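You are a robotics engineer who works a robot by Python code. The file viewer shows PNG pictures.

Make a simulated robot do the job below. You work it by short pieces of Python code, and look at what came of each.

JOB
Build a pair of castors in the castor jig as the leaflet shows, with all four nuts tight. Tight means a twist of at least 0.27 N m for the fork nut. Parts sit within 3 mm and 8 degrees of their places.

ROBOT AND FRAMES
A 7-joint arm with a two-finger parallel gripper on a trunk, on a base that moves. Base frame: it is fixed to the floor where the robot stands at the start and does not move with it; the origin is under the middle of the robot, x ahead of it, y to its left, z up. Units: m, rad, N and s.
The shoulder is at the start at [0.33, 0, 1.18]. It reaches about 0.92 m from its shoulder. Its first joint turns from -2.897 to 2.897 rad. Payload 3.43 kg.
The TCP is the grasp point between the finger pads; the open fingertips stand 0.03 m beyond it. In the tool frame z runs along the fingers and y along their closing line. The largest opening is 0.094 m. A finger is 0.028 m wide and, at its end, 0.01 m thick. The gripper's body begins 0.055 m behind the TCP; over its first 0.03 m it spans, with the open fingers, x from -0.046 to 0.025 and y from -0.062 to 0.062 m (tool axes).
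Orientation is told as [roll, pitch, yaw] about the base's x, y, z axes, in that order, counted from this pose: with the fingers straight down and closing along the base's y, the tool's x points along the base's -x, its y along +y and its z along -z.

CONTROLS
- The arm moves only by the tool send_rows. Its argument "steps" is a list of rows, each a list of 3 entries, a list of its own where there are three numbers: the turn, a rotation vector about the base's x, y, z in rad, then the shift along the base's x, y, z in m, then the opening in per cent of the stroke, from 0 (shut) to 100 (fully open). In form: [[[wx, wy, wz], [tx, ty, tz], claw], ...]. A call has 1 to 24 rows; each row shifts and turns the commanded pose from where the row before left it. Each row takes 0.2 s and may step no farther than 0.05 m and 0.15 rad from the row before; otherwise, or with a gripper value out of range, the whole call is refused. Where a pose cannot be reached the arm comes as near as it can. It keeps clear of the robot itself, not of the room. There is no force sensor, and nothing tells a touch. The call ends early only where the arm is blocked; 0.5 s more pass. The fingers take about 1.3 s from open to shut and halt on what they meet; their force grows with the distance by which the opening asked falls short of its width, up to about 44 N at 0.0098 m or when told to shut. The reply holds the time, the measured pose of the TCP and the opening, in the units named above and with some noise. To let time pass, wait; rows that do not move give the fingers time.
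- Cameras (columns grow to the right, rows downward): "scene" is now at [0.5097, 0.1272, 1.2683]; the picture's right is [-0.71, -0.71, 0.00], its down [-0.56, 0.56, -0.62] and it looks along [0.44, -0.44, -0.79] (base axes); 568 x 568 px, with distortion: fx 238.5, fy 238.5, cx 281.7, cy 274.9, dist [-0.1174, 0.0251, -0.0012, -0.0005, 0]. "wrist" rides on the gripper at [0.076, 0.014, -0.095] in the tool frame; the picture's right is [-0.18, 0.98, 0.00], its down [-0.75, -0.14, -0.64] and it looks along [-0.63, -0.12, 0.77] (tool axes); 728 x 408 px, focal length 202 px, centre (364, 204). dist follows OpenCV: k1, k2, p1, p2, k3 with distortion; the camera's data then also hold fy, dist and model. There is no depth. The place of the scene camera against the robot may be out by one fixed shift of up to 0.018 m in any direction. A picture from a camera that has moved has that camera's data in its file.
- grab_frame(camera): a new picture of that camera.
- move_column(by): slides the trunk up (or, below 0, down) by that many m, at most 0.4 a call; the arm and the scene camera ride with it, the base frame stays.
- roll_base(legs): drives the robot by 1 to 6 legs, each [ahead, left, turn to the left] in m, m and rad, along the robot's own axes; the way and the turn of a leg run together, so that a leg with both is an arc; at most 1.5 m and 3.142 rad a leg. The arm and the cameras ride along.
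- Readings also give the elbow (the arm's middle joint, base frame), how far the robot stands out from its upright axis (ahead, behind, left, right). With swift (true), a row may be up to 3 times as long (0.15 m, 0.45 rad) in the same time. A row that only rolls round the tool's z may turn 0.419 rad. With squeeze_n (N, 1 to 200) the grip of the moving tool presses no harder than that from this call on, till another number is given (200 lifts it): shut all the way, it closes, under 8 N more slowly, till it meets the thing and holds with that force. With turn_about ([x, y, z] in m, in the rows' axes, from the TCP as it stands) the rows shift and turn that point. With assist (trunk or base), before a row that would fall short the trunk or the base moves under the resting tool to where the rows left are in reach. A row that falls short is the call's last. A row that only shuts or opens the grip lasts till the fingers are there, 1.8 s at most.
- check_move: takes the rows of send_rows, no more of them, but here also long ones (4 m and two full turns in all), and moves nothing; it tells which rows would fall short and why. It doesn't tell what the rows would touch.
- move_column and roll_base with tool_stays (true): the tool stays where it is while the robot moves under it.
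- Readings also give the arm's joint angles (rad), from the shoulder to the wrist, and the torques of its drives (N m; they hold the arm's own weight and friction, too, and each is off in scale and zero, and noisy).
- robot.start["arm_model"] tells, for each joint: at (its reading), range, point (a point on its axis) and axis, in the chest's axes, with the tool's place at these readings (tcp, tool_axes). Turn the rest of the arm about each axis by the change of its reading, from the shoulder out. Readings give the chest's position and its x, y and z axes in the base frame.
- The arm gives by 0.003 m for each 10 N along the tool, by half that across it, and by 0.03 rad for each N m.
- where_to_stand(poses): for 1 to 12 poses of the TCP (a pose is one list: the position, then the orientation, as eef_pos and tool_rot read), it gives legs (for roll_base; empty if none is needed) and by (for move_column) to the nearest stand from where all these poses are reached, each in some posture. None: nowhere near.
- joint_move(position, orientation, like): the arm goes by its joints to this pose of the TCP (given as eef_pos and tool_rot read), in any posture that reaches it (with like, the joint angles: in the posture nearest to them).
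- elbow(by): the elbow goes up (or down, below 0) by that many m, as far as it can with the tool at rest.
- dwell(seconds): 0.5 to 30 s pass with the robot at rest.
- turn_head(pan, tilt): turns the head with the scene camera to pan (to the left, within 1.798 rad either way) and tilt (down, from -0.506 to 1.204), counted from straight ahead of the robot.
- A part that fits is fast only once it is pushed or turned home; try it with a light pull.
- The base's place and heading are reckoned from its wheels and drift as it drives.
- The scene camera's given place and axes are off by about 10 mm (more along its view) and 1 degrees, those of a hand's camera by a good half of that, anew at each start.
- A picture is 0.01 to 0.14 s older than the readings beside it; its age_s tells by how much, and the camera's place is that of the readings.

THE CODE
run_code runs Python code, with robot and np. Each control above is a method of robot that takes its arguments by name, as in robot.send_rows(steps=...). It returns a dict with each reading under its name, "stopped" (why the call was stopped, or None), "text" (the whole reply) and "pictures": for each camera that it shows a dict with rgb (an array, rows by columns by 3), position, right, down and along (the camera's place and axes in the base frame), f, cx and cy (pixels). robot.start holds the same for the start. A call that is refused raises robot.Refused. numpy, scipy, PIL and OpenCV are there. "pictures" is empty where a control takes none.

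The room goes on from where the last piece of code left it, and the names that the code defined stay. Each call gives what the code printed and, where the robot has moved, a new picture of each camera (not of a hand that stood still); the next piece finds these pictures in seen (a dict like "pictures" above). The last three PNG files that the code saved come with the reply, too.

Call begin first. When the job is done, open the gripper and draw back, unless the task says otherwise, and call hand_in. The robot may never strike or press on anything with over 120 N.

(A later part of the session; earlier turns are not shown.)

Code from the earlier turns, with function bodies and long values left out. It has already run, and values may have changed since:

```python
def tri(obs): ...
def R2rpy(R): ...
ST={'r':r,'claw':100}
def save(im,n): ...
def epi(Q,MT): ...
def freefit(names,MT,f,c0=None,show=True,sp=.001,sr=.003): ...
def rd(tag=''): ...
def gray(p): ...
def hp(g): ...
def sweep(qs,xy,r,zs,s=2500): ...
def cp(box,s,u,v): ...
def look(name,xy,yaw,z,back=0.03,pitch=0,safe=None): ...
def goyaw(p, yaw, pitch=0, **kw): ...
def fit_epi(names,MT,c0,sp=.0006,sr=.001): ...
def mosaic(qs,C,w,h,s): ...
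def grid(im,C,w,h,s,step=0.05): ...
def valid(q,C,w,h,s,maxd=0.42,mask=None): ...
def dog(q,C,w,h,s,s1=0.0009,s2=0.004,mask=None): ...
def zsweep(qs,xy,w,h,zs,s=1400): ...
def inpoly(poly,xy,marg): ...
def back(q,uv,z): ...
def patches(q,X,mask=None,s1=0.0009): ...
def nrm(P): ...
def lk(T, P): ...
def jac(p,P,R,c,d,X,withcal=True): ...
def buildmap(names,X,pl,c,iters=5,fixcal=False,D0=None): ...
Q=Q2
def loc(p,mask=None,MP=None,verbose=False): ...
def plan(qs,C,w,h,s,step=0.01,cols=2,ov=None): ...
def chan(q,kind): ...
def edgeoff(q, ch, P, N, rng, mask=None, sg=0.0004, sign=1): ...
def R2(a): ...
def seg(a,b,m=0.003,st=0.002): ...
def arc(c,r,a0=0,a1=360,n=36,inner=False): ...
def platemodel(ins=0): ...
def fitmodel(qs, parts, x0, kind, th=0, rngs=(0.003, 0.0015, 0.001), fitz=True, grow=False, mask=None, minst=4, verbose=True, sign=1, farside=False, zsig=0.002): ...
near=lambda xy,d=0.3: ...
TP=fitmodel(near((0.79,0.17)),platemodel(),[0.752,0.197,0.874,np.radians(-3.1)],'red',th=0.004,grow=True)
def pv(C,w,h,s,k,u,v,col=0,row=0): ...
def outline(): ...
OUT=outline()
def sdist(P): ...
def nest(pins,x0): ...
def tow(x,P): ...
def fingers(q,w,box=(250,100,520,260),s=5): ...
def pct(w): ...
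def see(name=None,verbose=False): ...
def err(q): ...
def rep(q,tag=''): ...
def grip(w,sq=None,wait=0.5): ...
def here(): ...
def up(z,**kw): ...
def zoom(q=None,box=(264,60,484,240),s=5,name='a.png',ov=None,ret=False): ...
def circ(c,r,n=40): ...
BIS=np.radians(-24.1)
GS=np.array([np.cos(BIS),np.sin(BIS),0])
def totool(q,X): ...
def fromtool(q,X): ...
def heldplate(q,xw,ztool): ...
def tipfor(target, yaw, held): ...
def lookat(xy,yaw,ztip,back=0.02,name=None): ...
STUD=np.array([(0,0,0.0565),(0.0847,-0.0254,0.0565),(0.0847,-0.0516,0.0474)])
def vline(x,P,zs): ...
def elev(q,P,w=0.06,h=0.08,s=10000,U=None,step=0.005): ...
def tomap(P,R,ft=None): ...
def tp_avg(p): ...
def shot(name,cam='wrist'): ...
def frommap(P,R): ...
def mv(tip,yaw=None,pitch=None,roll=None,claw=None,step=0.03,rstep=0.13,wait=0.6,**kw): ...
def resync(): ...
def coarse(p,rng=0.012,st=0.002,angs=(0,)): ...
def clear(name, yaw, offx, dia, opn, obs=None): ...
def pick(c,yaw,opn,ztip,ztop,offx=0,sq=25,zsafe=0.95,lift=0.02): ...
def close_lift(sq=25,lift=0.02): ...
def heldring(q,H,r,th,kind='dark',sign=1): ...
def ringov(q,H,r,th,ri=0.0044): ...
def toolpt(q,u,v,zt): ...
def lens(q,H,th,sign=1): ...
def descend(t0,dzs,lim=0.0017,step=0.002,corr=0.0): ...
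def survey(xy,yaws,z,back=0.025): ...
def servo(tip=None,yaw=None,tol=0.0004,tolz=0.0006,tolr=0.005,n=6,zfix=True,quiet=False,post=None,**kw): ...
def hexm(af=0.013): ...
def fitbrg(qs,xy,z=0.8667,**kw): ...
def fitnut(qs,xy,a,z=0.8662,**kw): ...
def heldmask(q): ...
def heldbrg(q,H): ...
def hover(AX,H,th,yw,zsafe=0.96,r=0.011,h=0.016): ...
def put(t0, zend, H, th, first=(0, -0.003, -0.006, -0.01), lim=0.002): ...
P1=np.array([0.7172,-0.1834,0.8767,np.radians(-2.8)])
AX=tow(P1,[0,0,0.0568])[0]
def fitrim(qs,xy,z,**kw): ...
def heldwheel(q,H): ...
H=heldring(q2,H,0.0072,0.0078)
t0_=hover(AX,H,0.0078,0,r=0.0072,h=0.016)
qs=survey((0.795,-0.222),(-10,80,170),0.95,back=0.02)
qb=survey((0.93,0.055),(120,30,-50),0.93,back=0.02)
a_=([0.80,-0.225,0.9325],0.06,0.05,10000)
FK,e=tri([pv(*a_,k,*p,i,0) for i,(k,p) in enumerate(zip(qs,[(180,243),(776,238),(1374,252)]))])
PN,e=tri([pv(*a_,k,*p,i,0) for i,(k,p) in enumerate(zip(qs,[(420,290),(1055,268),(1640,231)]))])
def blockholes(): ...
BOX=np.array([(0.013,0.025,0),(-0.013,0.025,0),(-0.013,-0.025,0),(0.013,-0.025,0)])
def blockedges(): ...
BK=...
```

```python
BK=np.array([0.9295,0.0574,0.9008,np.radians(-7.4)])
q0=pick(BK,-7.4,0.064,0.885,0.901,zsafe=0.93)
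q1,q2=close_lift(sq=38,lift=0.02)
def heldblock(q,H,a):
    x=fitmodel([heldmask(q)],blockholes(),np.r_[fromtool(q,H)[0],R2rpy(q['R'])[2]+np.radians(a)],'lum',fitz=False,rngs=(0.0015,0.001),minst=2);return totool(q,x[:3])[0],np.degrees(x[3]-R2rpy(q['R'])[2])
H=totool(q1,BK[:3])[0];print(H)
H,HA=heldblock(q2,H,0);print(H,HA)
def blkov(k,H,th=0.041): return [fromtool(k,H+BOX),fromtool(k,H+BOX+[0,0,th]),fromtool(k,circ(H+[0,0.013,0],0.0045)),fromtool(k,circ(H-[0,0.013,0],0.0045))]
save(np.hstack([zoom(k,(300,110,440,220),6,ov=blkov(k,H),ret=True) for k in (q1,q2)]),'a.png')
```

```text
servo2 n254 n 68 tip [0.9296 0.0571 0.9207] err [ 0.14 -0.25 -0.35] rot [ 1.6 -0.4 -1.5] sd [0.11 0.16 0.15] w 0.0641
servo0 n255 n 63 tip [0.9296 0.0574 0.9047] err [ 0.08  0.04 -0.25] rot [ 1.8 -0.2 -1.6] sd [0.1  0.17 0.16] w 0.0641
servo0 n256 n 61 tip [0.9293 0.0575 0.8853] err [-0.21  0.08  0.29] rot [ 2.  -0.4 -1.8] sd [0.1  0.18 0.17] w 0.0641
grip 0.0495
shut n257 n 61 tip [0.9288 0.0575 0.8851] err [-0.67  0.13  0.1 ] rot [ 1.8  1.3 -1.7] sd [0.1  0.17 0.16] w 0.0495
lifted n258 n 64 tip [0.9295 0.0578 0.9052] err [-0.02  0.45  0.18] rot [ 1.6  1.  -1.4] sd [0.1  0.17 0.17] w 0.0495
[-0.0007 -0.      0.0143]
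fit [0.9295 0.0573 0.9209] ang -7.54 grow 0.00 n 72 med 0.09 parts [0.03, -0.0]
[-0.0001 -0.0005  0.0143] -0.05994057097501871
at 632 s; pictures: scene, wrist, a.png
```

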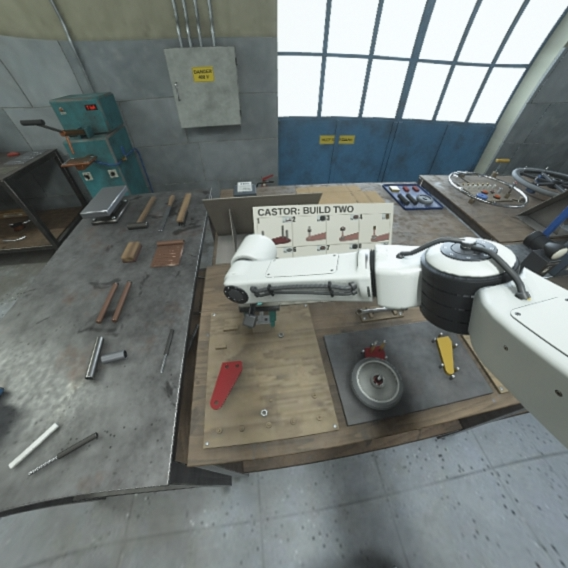

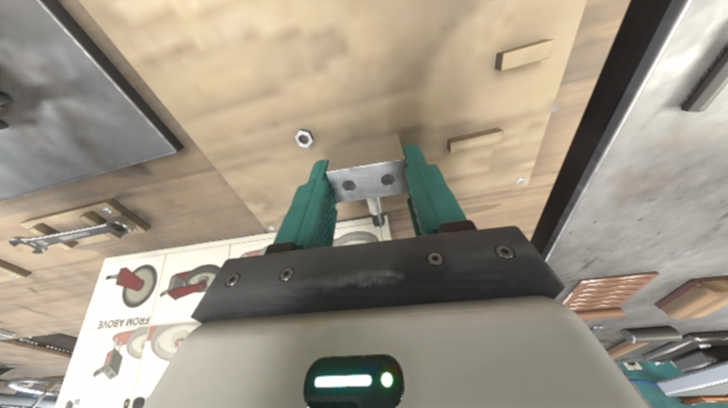

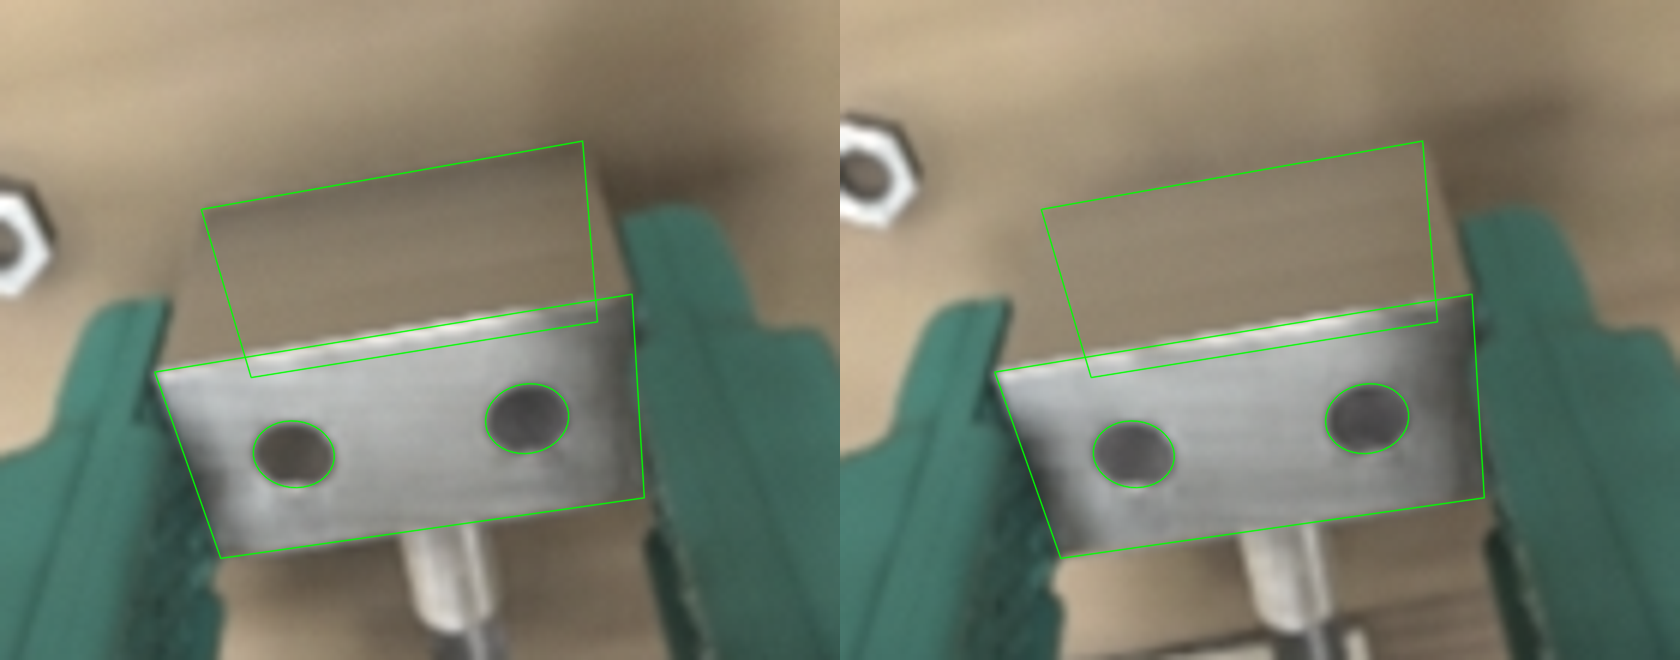

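```python
BC=np.array([0.7999,-0.2260,0.9335]);yb=-2.75-HA
up(0.985,wait=0)
t0_=tipfor(BC+[0,0,0.041],yb,H);print(t0_)
mv(np.r_[t0_[:2],0.985],yb,step=0.025,wait=0)
qa=servo(t0_+[0,0,0.026],yb,n=4,tol=0.0005,tolr=0.004)
qb_=servo(t0_+[0,0,0.003],yb,step=0.005,tolr=0.004,n=8)
save(np.hstack([zoom(k,(310,90,430,210),7,ov=blkov(k,H)+[circ(FK,0.003),circ(FK-[0,0,0.013],0.004),circ(PN,0.002),circ(PN-[0,0,0.013],0.0035),circ(PN-[0,0,0.04],0.0035)],ret=True) for k in (qa,qb_)]),'a.png')
```

```text
[ 0.7998 -0.2255  0.9588]
servo1 n260 n 21 tip [ 0.7994 -0.2257  0.9848] err [-0.41 -0.2  -0.  ] rot [ 2.4 -0.   2.6] sd [0.21 0.22 0.28] w 0.0495
servo7 n268 n 26 tip [ 0.8    -0.2252  0.9616] err [ 0.14  0.35 -0.2 ] rot [-0.8  2.1 -0.7] sd [0.2  0.22 0.25] w 0.0495
at 648 s; pictures: scene, wrist, a.png
```

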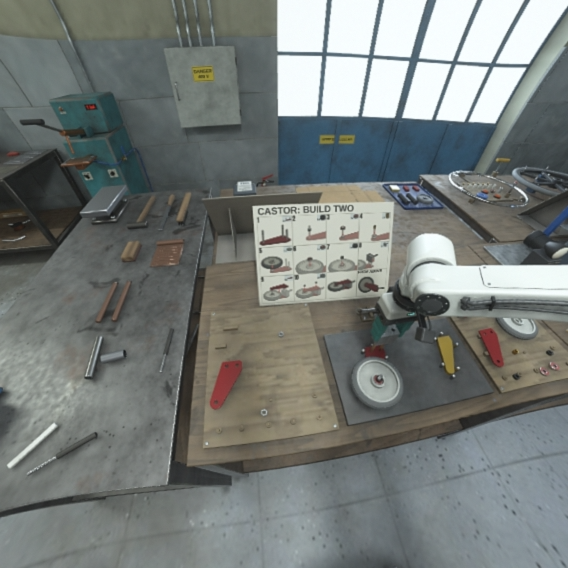

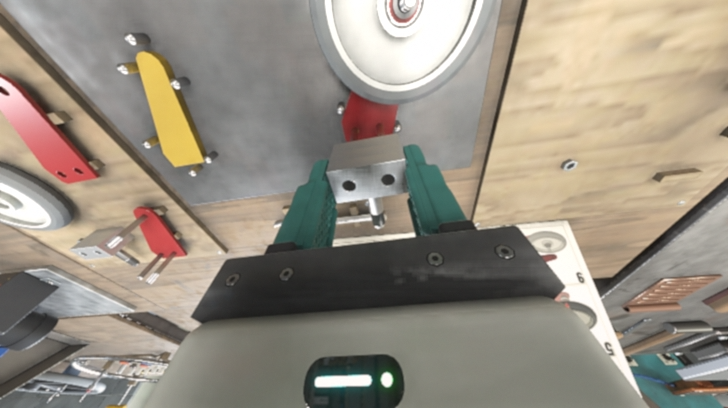

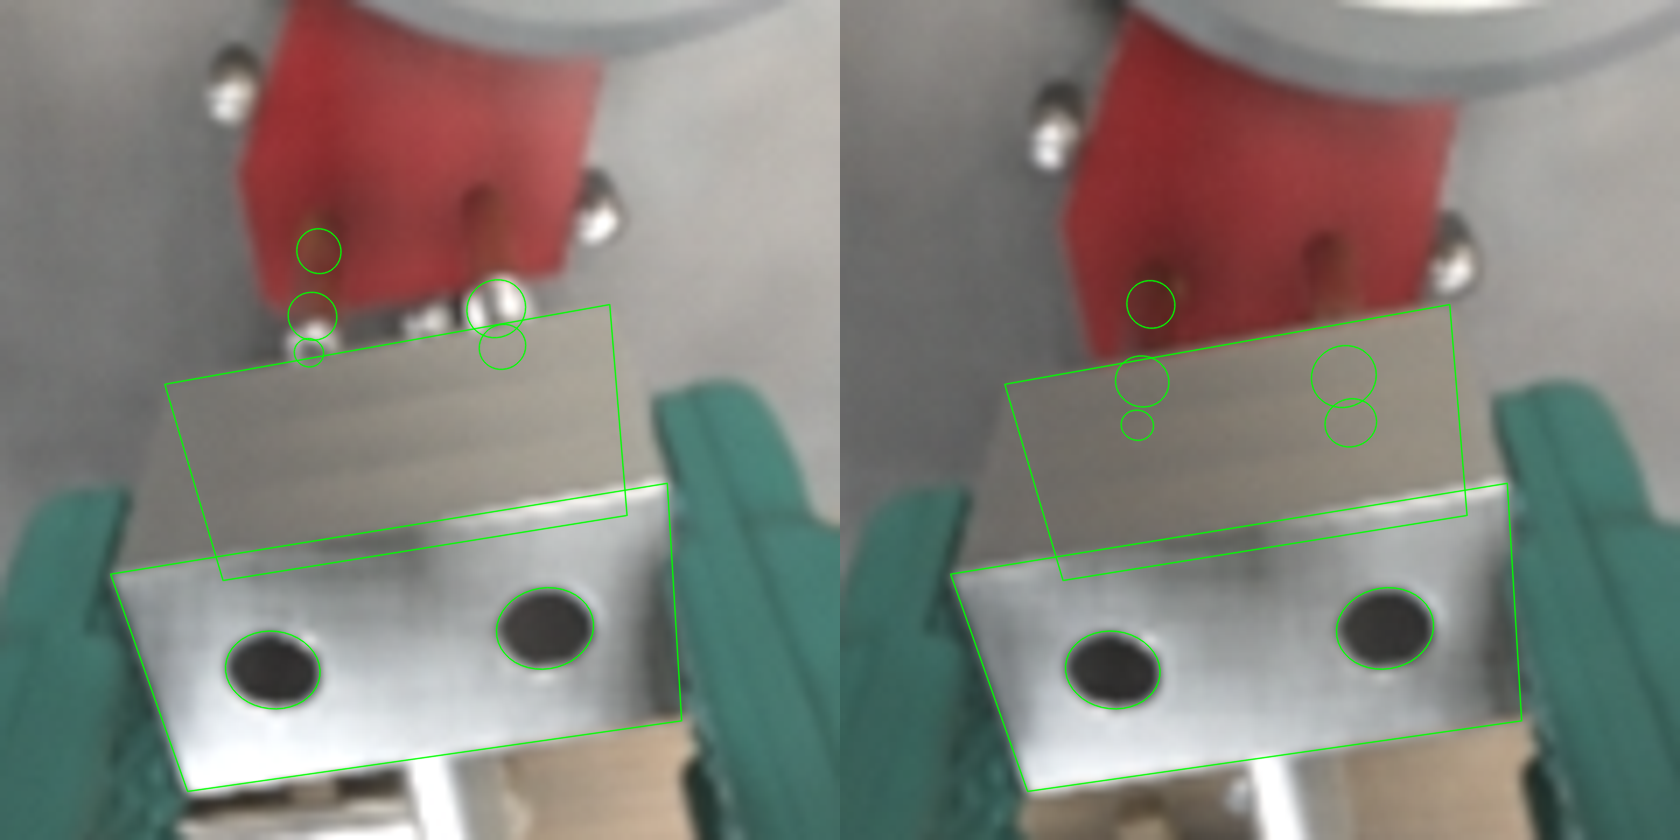

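```python
o=descend(t0_,[0,-0.002,-0.005,-0.008,-0.011,-0.014,-0.02,-0.028,-0.036,-0.044,-0.050,-0.054,-0.0565,-0.0585],corr=0.4,step=0.003,lim=0.002)
save(np.hstack([zoom(k,(310,110,430,230),6,ov=blkov(k,H),ret=True) for k in (o[len(o)//2],o[-1])]),'a.png')
```

```text
dz 0.0 n269 n 26 tip [ 0.8004 -0.2253  0.9583] err [ 0.6   0.22 -0.52] rot [-1.   1.7 -0.4] sd [0.2  0.22 0.25] w 0.0495
dz -2.0 n270 n 26 tip [ 0.8007 -0.2254  0.9565] err [ 0.81  0.17 -0.31] rot [-1.5  2.4 -1.3] sd [0.19 0.21 0.24] w 0.0495
dz -5.0 n271 n 26 tip [ 0.7997 -0.2255  0.9543] err [-0.1  -0.02  0.47] rot [-1.1  0.5 -1.2] sd [0.19 0.22 0.25] w 0.0495
dz -8.0 n272 n 26 tip [ 0.8001 -0.2256  0.9505] err [ 0.27 -0.03 -0.3 ] rot [-0.6  2.1 -0.8] sd [0.2  0.22 0.24] w 0.0495
dz -11.0 n273 n 29 tip [ 0.7992 -0.2253  0.9474] err [-0.69  0.22 -0.35] rot [-1.5 -1.  -3.5] sd [0.18 0.2  0.22] w 0.0495
dz -14.0 n274 n 27 tip [ 0.7997 -0.2247  0.9439] err [-0.13  0.86 -0.87] rot [-1.1  1.1 -2.1] sd [0.18 0.2  0.22] w 0.0495
dz -20.0 n275 n 29 tip [ 0.7995 -0.2256  0.9391] err [-0.31 -0.03  0.29] rot [-1.6  1.4 -1.7] sd [0.18 0.2  0.22] w 0.0495
dz -28.0 n276 n 25 tip [ 0.7999 -0.2252  0.9307] err [ 0.03  0.29 -0.11] rot [-1.   1.3 -1.5] sd [0.19 0.21 0.23] w 0.0495
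dz -36.0 n277 n 24 tip [ 0.7998 -0.225   0.9228] err [-0.05  0.56  0.03] rot [-1.7  1.2 -2. ] sd [0.19 0.22 0.23] w 0.0495
dz -44.0 n278 n 22 tip [ 0.7997 -0.2253  0.9146] err [-0.16  0.26 -0.2 ] rot [-2.5  0.8 -1.7] sd [0.19 0.21 0.22] w 0.0495
dz -50.0 n279 n 23 tip [ 0.7999 -0.2251  0.9077] err [ 0.08  0.47 -1.11] rot [-1.1  0.9 -1.8] sd [0.18 0.2  0.21] w 0.0495
dz -54.0 n280 n 21 tip [ 0.7997 -0.2258  0.9037] err [-0.15 -0.27 -1.08] rot [-1.3  1.4 -1.5] sd [0.19 0.21 0.21] w 0.0495
dz -56.5 n281 n 21 tip [ 0.8001 -0.2262  0.9018] err [ 0.27 -0.71 -0.46] rot [ 0.1  1.2 -0.5] sd [0.19 0.22 0.22] w 0.0495
dz -58.5 n282 n 21 tip [ 0.8003 -0.2262  0.9017] err [ 0.41 -0.64  1.45] rot [ 0.2  1.4 -0.5] sd [0.2  0.22 0.22] w 0.0495
at 665 s; pictures: scene, wrist, a.png
```

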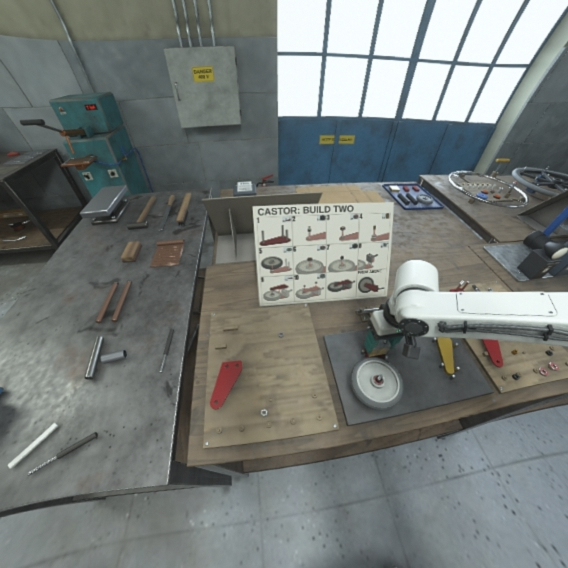

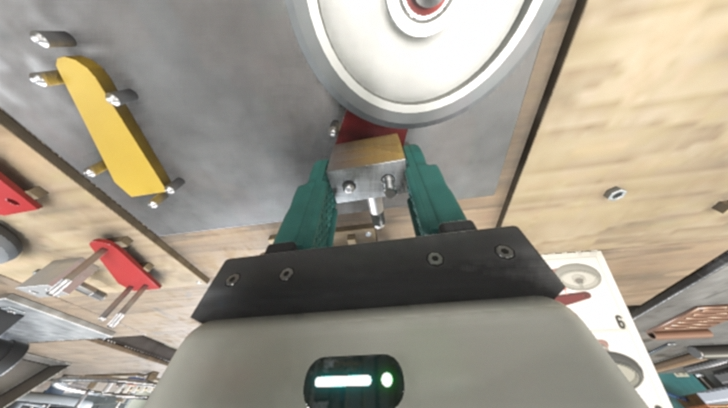

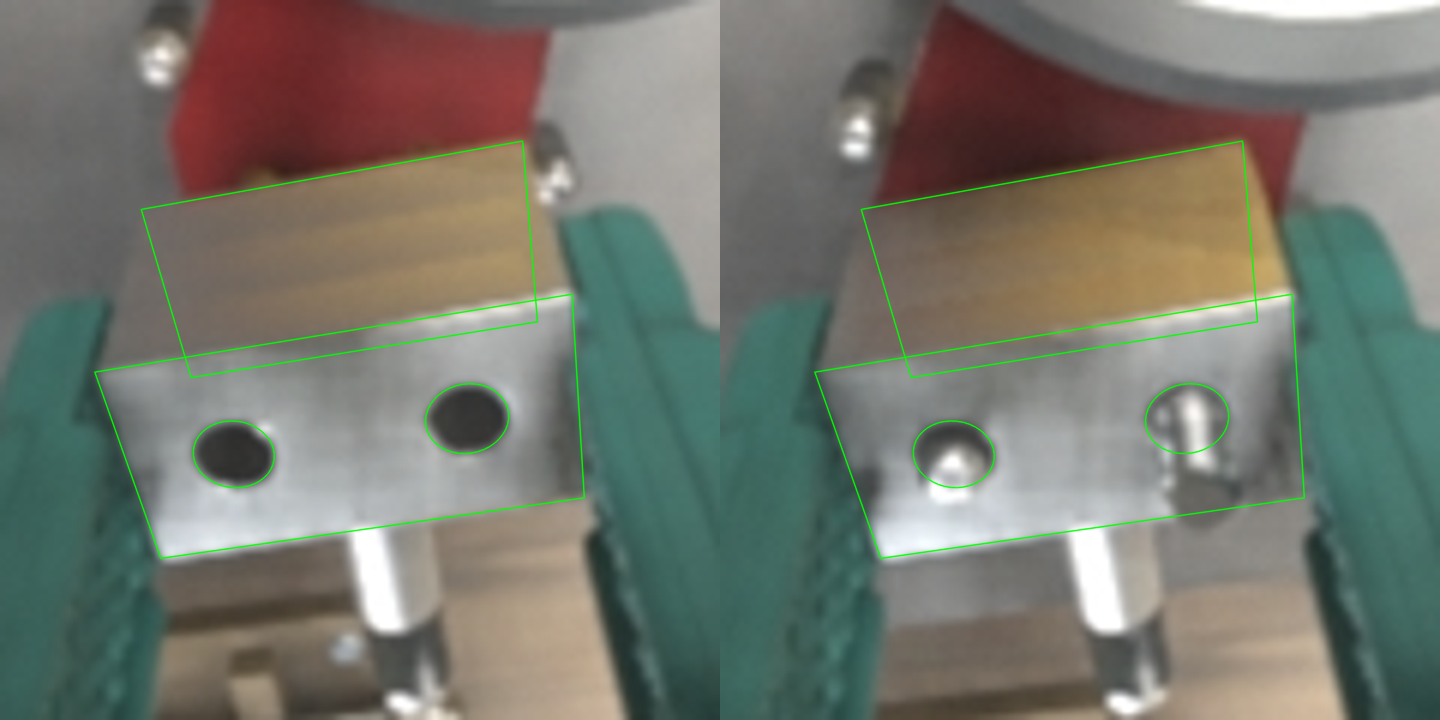

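```python
mv(t0_+[0,0,-0.0565]);grip(0.061);up(0.96,step=0.015);grip(0.094)
qs=survey((0.76,-0.205),(-25,65,155),0.955,back=0.02)
a_=([0.76,-0.21,0.9335],0.08,0.12,7500)
save(plan(qs,*a_,step=0.01,cols=3,ov=[circ(p,0.003) for p in (AX,FK)]),'a.png')
up(0.96,wait=0);mv([0.79,0.17,0.96],120,wait=0)
qt=survey((0.795,0.168),(120,50,-27),0.91,back=0.02)
TP=fitmodel(qt,platemodel(-0.0003),TP[:4],'red',th=0.004,grow=True)
save(plan(qt,[0.795,0.168,0.870],0.10,0.13,6000,step=0.02,cols=3),'b.png')
```

```text
grip 0.0609
grip 0.0938
 n283 n 40 tip [ 0.7775 -0.2132  0.9541] err [-0.66  0.23 -0.89] rot [-0.3  1.7 -2.3] sd [0.27 0.2  0.32] w 0.0938
 n284 n 17 tip [ 0.7683 -0.1871  0.954 ] err [-0.15 -0.18 -0.99] rot [-1.   0.4 -0.7] sd [0.24 0.3  0.38] w 0.0938
 n285 n 29 tip [ 0.7422 -0.1965  0.9538] err [ 0.31  0.09 -1.15] rot [-0.1 -1.5 -2.2] sd [0.19 0.25 0.31] w 0.0938
 n286 n 15 tip [0.7868 0.1873 0.9088] err [ 1.82  1.97 -1.16] rot [ 0.7 -4.2 -5.4] sd [0.17 0.22 0.2 ] w 0.0938
 n287 n 56 tip [0.8086 0.1843 0.909 ] err [ 0.7   0.97 -0.98] rot [-1.1  0.9 -3.8] sd [0.13 0.16 0.21] w 0.0938
 n288 n 54 tip [0.8139 0.1593 0.9083] err [ 1.07  0.41 -1.66] rot [2.6 5.1 2.9] sd [0.12 0.17 0.16] w 0.0938
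fit [0.753  0.1903 0.8737] ang -3.11 grow 0.12 n 379 med 0.12 parts [-0.09, 0.13, -0.0, -0.19, 0.11]
at 694 s; pictures: scene, wrist, a.png, b.png
```

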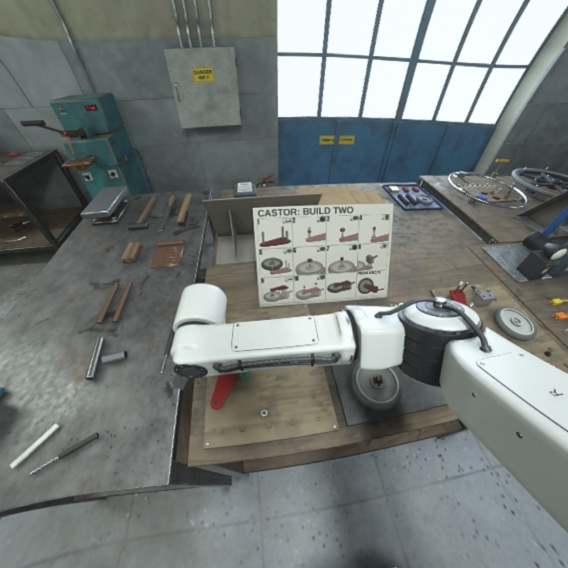

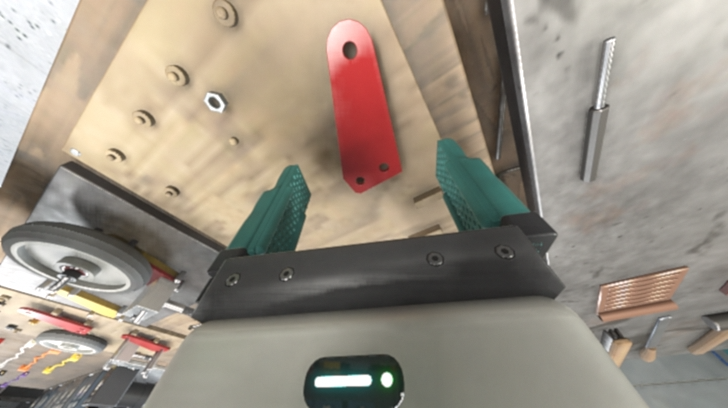

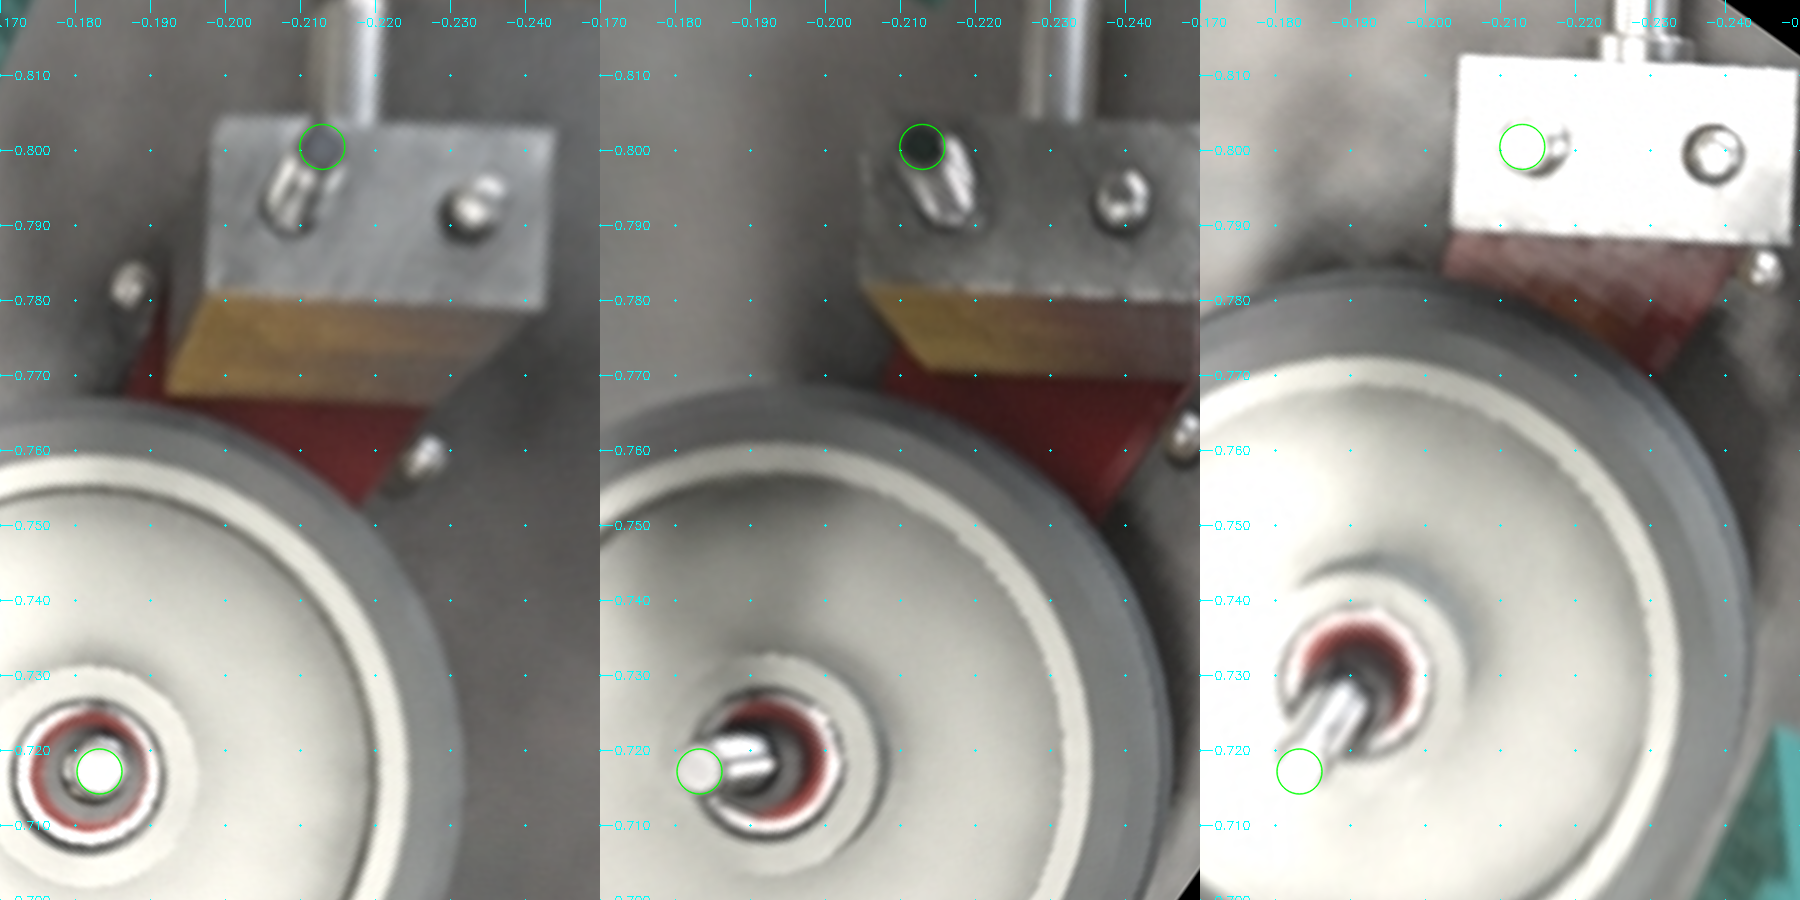

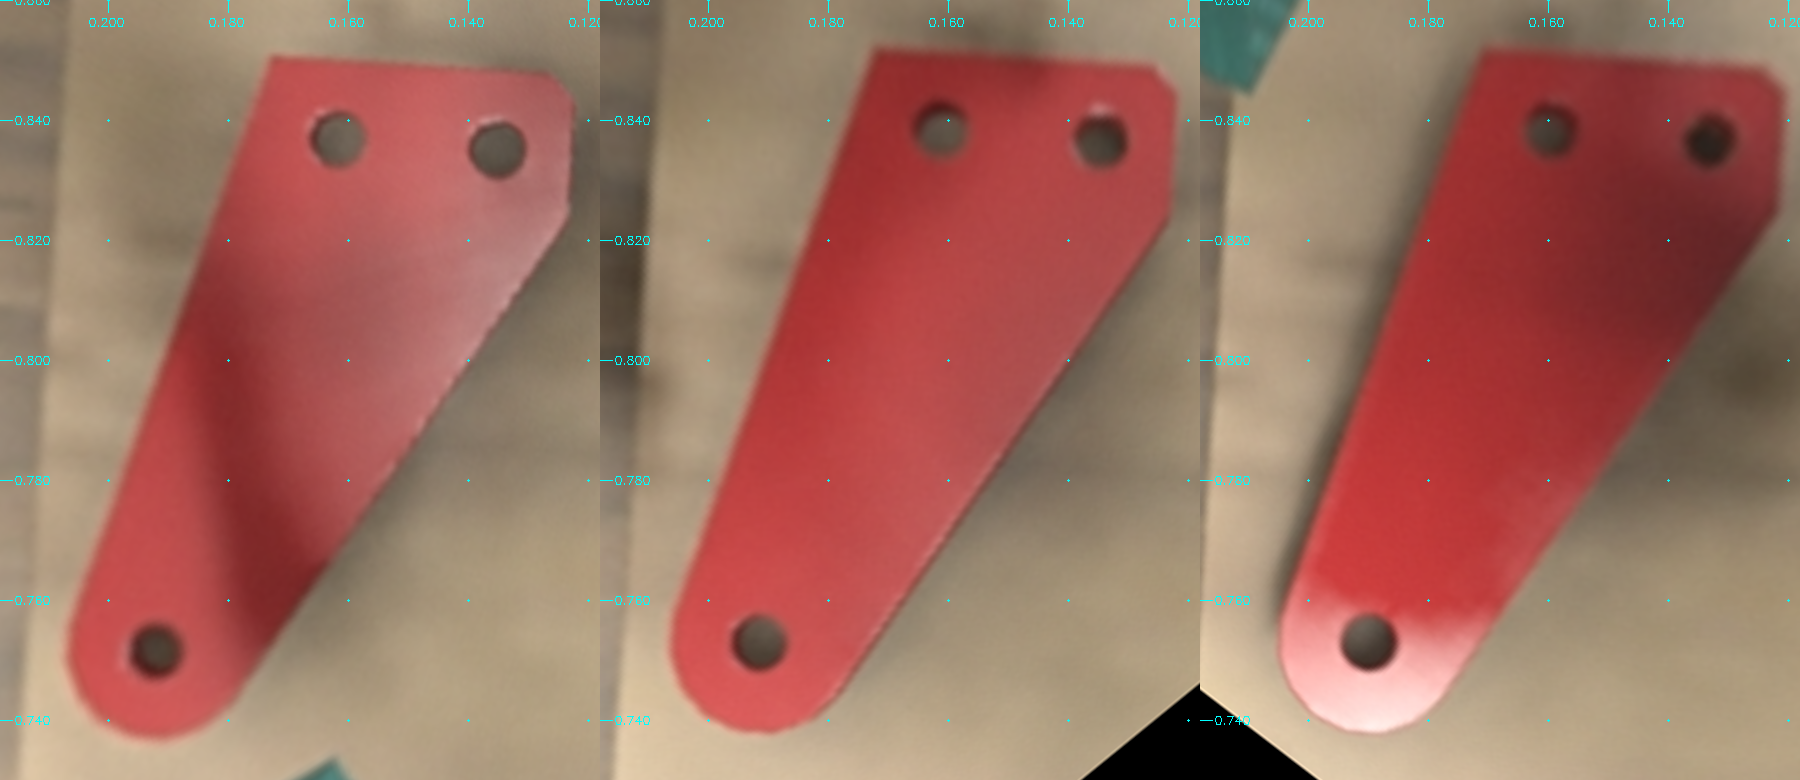

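```python
HOLES=np.array([(0,0,0),(0.0847,-0.0254,0),(0.0847,-0.0514,0)])
def holem(r=0.0046): return [arc(h[:2],r,inner=True) for h in HOLES]
TPh=fitmodel(qt,holem(),TP[:4],'lum',grow=True,rngs=(0.002,0.001),minst=2)
TP=np.r_[(TP[:2]+TPh[:2])/2,0.8739,(TP[3]+TPh[3])/2];print(TP)
g=tow(TP,0.043*GS)[0];yw=np.degrees(TP[3]+BIS)
q0=pick(g,yw,0.064,0.8665,0.874)
q1,q2=close_lift(sq=35,lift=0.02)
xw=np.r_[fromtool(q2,totool(q1,TP[:3]))[0],TP[3]]
xh=heldplate(q2,xw,0)
xh2=fitmodel([heldmask(q2)],holem(),xh[:4],'lum',fitz=False,rngs=(0.0015,0.001),minst=2)
print(xw,xh,xh2)
def plov(k,q2,x): return [fromtool(k,totool(q2,o)) for o in [tow(x,OUT)]+[circ(tow(x,h)[0],0.0046) for h in HOLES]]
save(np.hstack([zoom(k,(290,60,450,250),5,ov=plov(k,q2,xh2),ret=True) for k in (q1,q2)]),'a.png')
```

```text
fit [0.753  0.1902 0.8739] ang -2.92 grow 0.11 n 309 med 0.19 parts [-0.01, -0.11, 0.11]
[ 0.753   0.1903  0.8739 -0.0526]
servo2 n291 n 28 tip [0.7914 0.1707 0.8933] err [ 0.11  0.03 -0.71] rot [-8.3 -3.6  4.8] sd [0.13 0.33 0.3 ] w 0.0644
servo2 n294 n 26 tip [0.7912 0.1707 0.8781] err [-0.08  0.08  0.06] rot [-0.2  3.1  4.5] sd [0.13 0.34 0.3 ] w 0.0644
servo0 n295 n 21 tip [0.7915 0.1703 0.8668] err [ 0.2  -0.34  0.27] rot [1.3 2.8 4.8] sd [0.13 0.38 0.32] w 0.0644
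grip 0.0443
shut n296 n 22 tip [0.7915 0.1705 0.8668] err [ 0.19 -0.14  0.31] rot [ 2.9  2.9 -1.8] sd [0.13 0.37 0.32] w 0.0443
lifted n297 n 25 tip [0.7918 0.1703 0.8873] err [ 0.52 -0.37  0.84] rot [ 0.7  5.  -2.5] sd [0.13 0.34 0.31] w 0.0443
fit [0.7532 0.1898 0.8945] ang -2.79 grow 0.00 n 83 med 0.19 parts [0.36, 0.06, 0.14, 0.2, 0.22]
fit [0.7534 0.1897 0.8945] ang -3.07 grow -0.00 n 65 med 0.20 parts [-0.11, -0.1, 0.1]
[ 0.7533  0.1901  0.8945 -0.0526] [ 0.7532  0.1898  0.8945 -0.0486  0.    ] [ 0.7534  0.1897  0.8945 -0.0536 -0.    ]
at 708 s; pictures: scene, wrist, a.png
```

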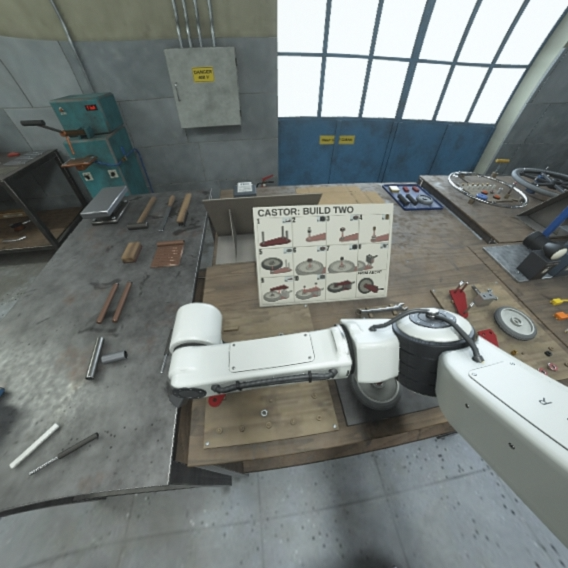

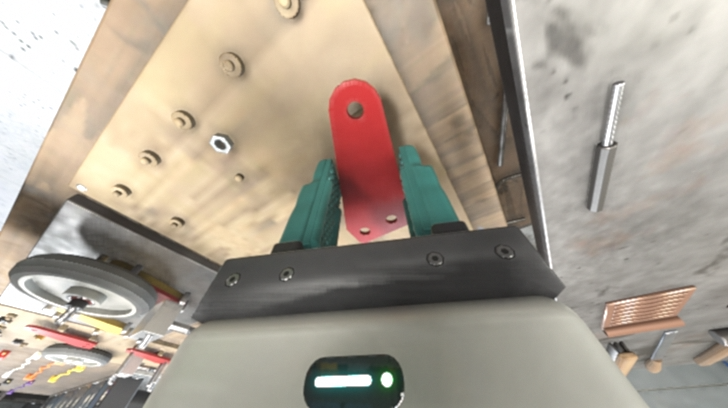

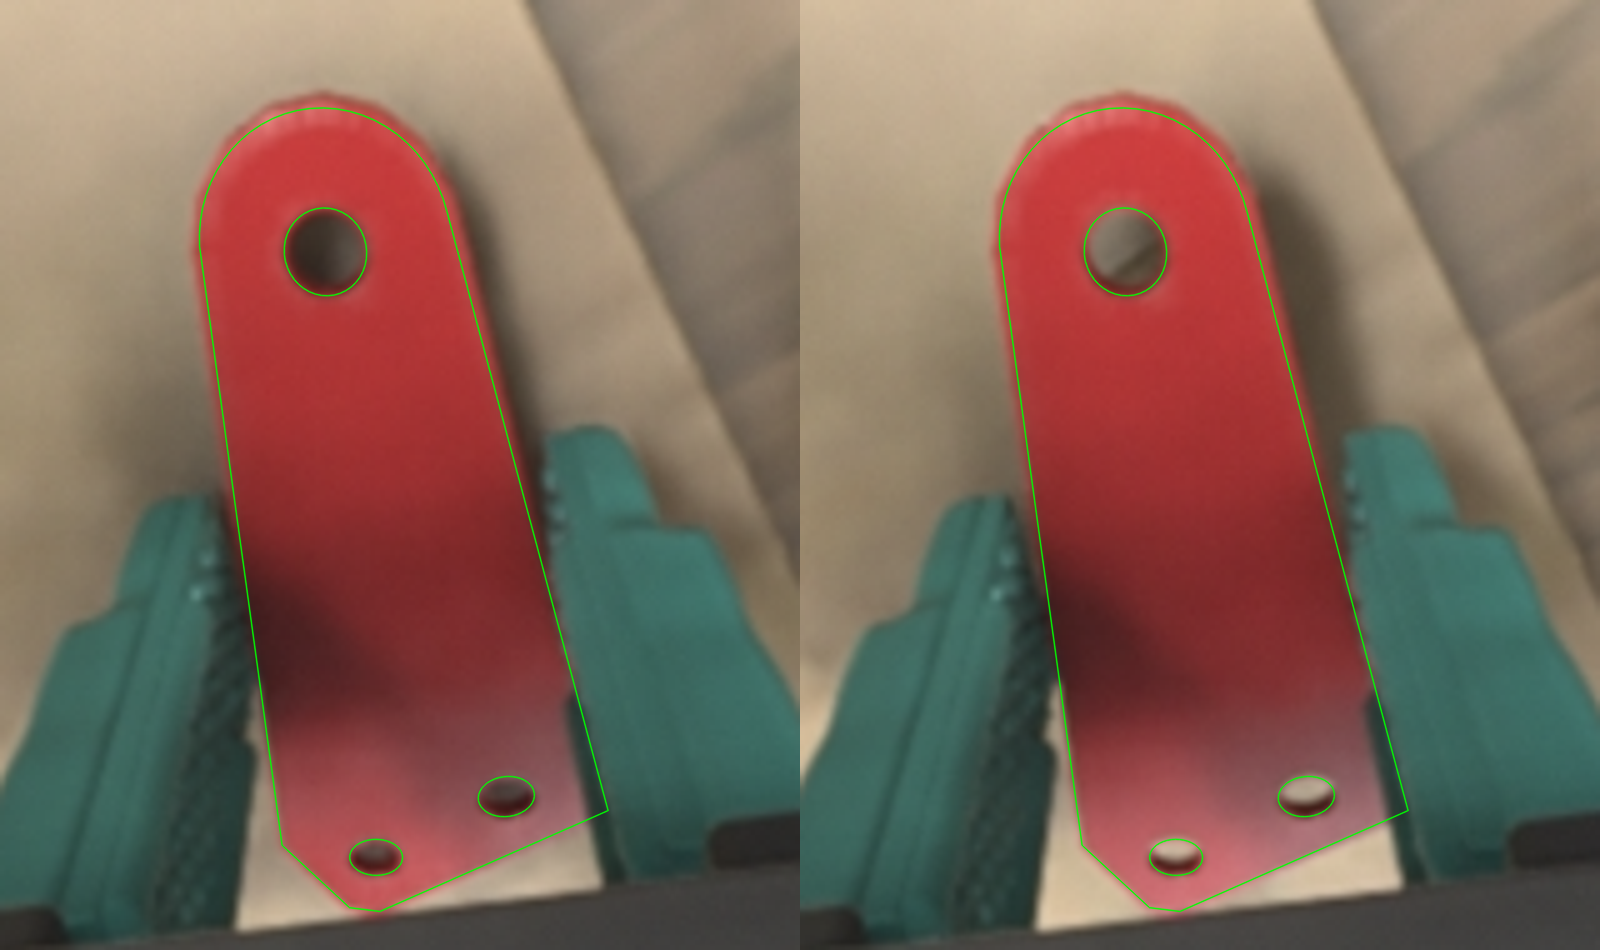

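```python
xm=(xh+xh2)/2;xm[3]=np.radians(-2.95)
HO=totool(q2,xm[:3])[0];HA=np.degrees(xm[3]-R2rpy(q2['R'])[2]);print(HO,HA)
up(0.965,wait=0)
yp=-2.92-HA
t0_=tipfor(np.r_[AX[:2],0.9335+0.004],yp,HO);print(t0_,yp)
mv(np.r_[t0_[:2],0.965],yp,step=0.025,wait=0)
qa=servo(t0_+[0,0,0.016],yp,n=4,tol=0.0005,tolr=0.004)
qb_=servo(t0_+[0,0,0.003],yp,step=0.005,tolr=0.004,n=8)
save(np.hstack([zoom(k,(310,70,430,245),6,ov=plov(k,q2,xm)+[circ(p,0.003) for p in (AX,FK)]+[circ(PN,0.002)],ret=True) for k in (qa,qb_)]),'a.png')
```

```text
[ 0.0432 -0.0003  0.0231] 24.3088407329597
[ 0.7557 -0.2026  0.9306] -27.228840732959696
servo3 n301 n 37 tip [ 0.7552 -0.2025  0.9468] err [-0.5   0.14  0.2 ] rot [ 0.1 -3.2  0.1] sd [0.29 0.2  0.33] w 0.0443
servo4 n306 n 36 tip [ 0.7557 -0.2027  0.9334] err [-0.01 -0.09 -0.18] rot [ 0.2 -2.8 -0. ] sd [0.29 0.2  0.32] w 0.0443
at 724 s; pictures: scene, wrist, a.png
```

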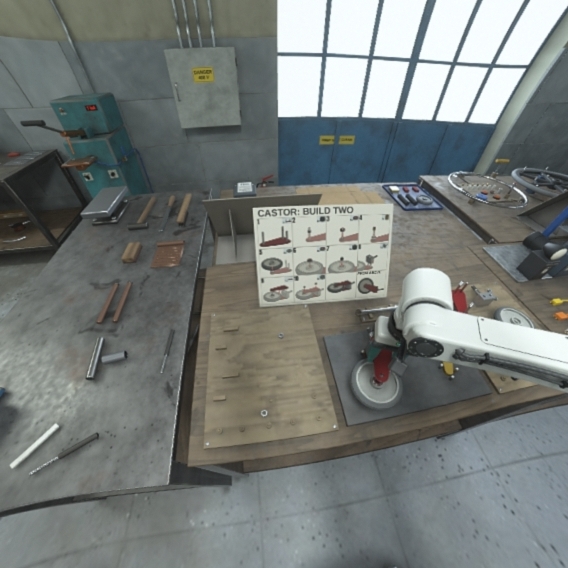

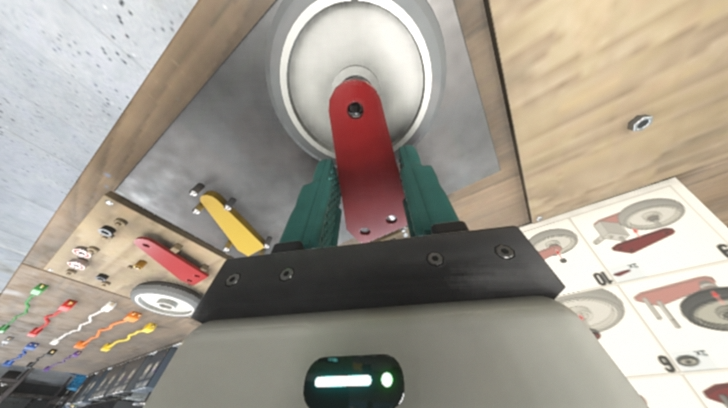

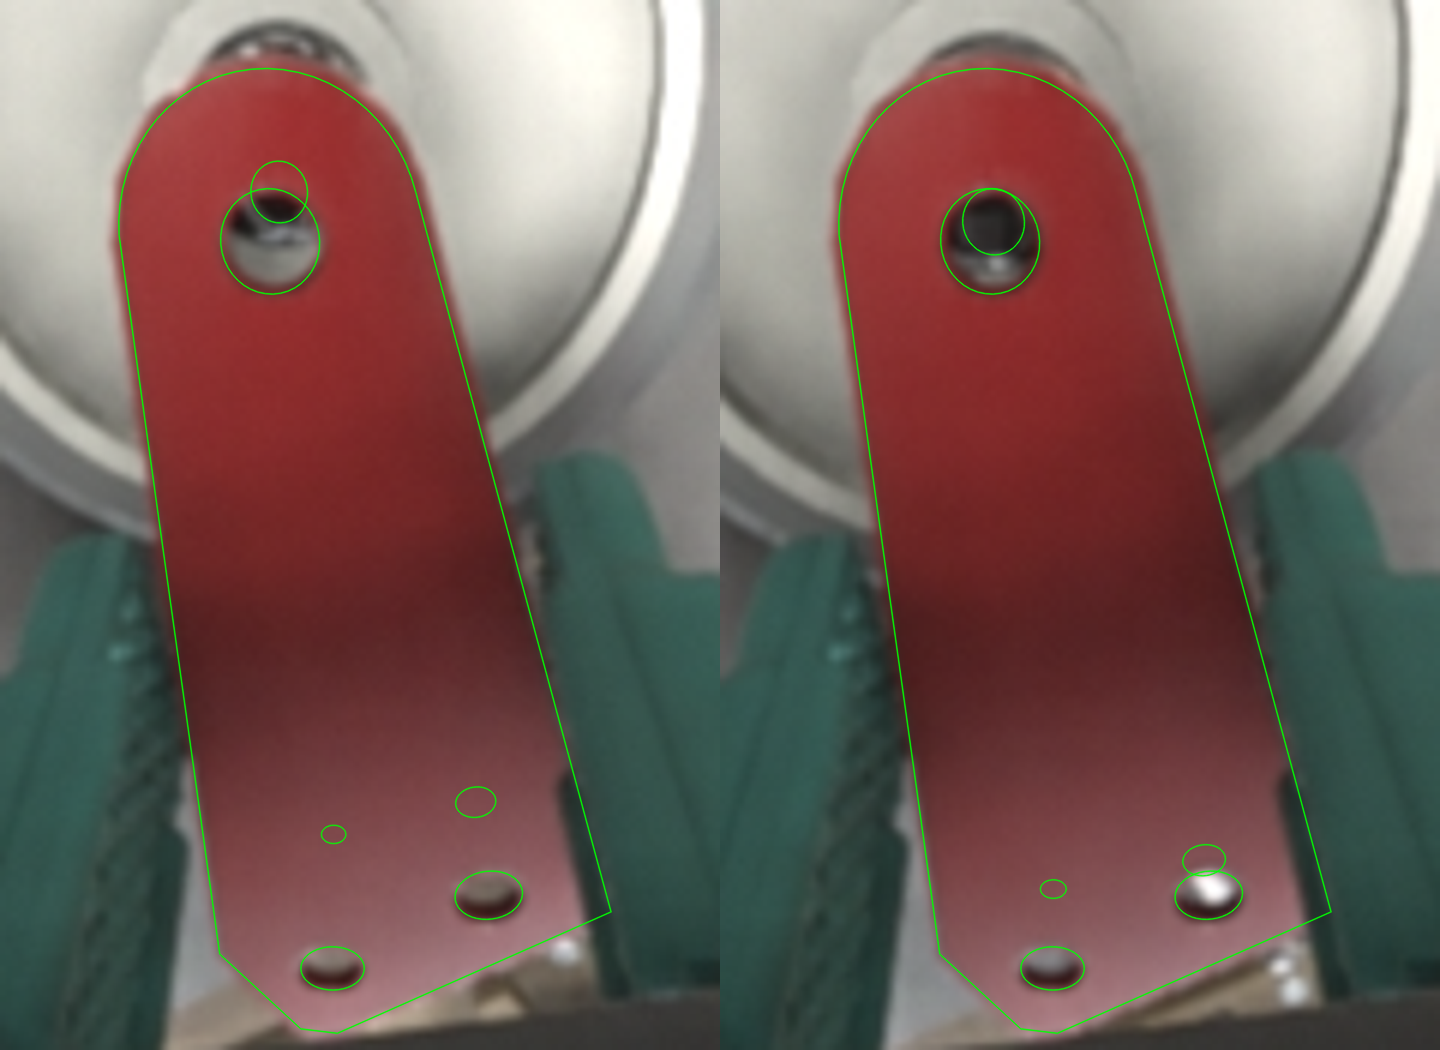

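```python
o=[]
for dz in [0,-0.002,-0.004,-0.007,-0.010,-0.013,-0.0155,-0.0175]:
    k=descend(t0_,[dz],corr=0.4,step=0.002,lim=0.002)[0];o.append(k)
    df=np.abs(gray(k).astype(float)-gray(qb_))[76:86,345:365].mean()
    x=fitmodel([heldmask(k)],[platemodel(-0.0005)[1]],np.r_[fromtool(k,HO)[0],xm[3]],'red',th=0.004,fitz=False,rngs=(0.002,0.001),verbose=False);sh=totool(k,x[:3])[0]-HO;print('  nose shift',np.round(sh*1e3,2))
    if err(k)[0][2]>0.002 or np.linalg.norm(sh)>0.0012: break
save(np.hstack([zoom(k,(310,70,430,245),5,ov=plov(k,q2,xm),ret=True) for k in (o[min(2,len(o)-1)],o[-2],o[-1])]),'a.png')
```

```text
dz 0.0 n307 n 36 tip [ 0.7554 -0.2029  0.9299] err [-0.32 -0.24 -0.63] rot [ 0.7 -2.8 -0. ] sd [0.29 0.2  0.32] w 0.0443
  nose shift [-0.3   0.04  0.  ]
dz -2.0 n308 n 36 tip [ 0.7557 -0.2031  0.9283] err [-0.05 -0.42 -0.28] rot [ 0.2 -2.7  0.1] sd [0.3  0.2  0.32] w 0.0443
  nose shift [-0.33 -0.    0.  ]
dz -4.0 n309 n 36 tip [ 0.756  -0.2034  0.9264] err [ 0.25 -0.74 -0.2 ] rot [ 0.4 -2.4  0.8] sd [0.29 0.2  0.31] w 0.0443
  nose shift [-0.33 -0.01  0.  ]
dz -7.0 n310 n 36 tip [ 0.7552 -0.2031  0.9237] err [-0.56 -0.41  0.11] rot [ 0.5 -2.7 -0.4] sd [0.3  0.2  0.31] w 0.0443
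  nose shift [-0.26  0.05  0.  ]
dz -10.0 n311 n 35 tip [ 0.7558 -0.2027  0.9209] err [ 0.07 -0.04  0.33] rot [ 0.8 -3.   0.1] sd [0.3  0.2  0.31] w 0.0443
  nose shift [-0.3   0.02  0.  ]
dz -13.0 n312 n 36 tip [ 0.756  -0.2026  0.9178] err [0.24 0.04 0.21] rot [ 0.1 -2.4 -0.7] sd [0.3  0.2  0.31] w 0.0443
  nose shift [-0.25  0.04  0.  ]
dz -15.5 n313 n 35 tip [ 0.7556 -0.2027  0.915 ] err [-0.09 -0.07 -0.13] rot [ 0.2 -2.7  0.2] sd [0.3  0.2  0.31] w 0.0443
  nose shift [-0.28  0.02  0.  ]
dz -17.5 n314 n 35 tip [ 0.7557 -0.2027  0.9151] err [-0.05 -0.07  1.98] rot [ 0.5 -3.2  0.4] sd [0.3  0.2  0.31] w 0.0443
  nose shift [-0.27  0.    0.  ]
at 733 s; pictures: scene, wrist, a.png
```

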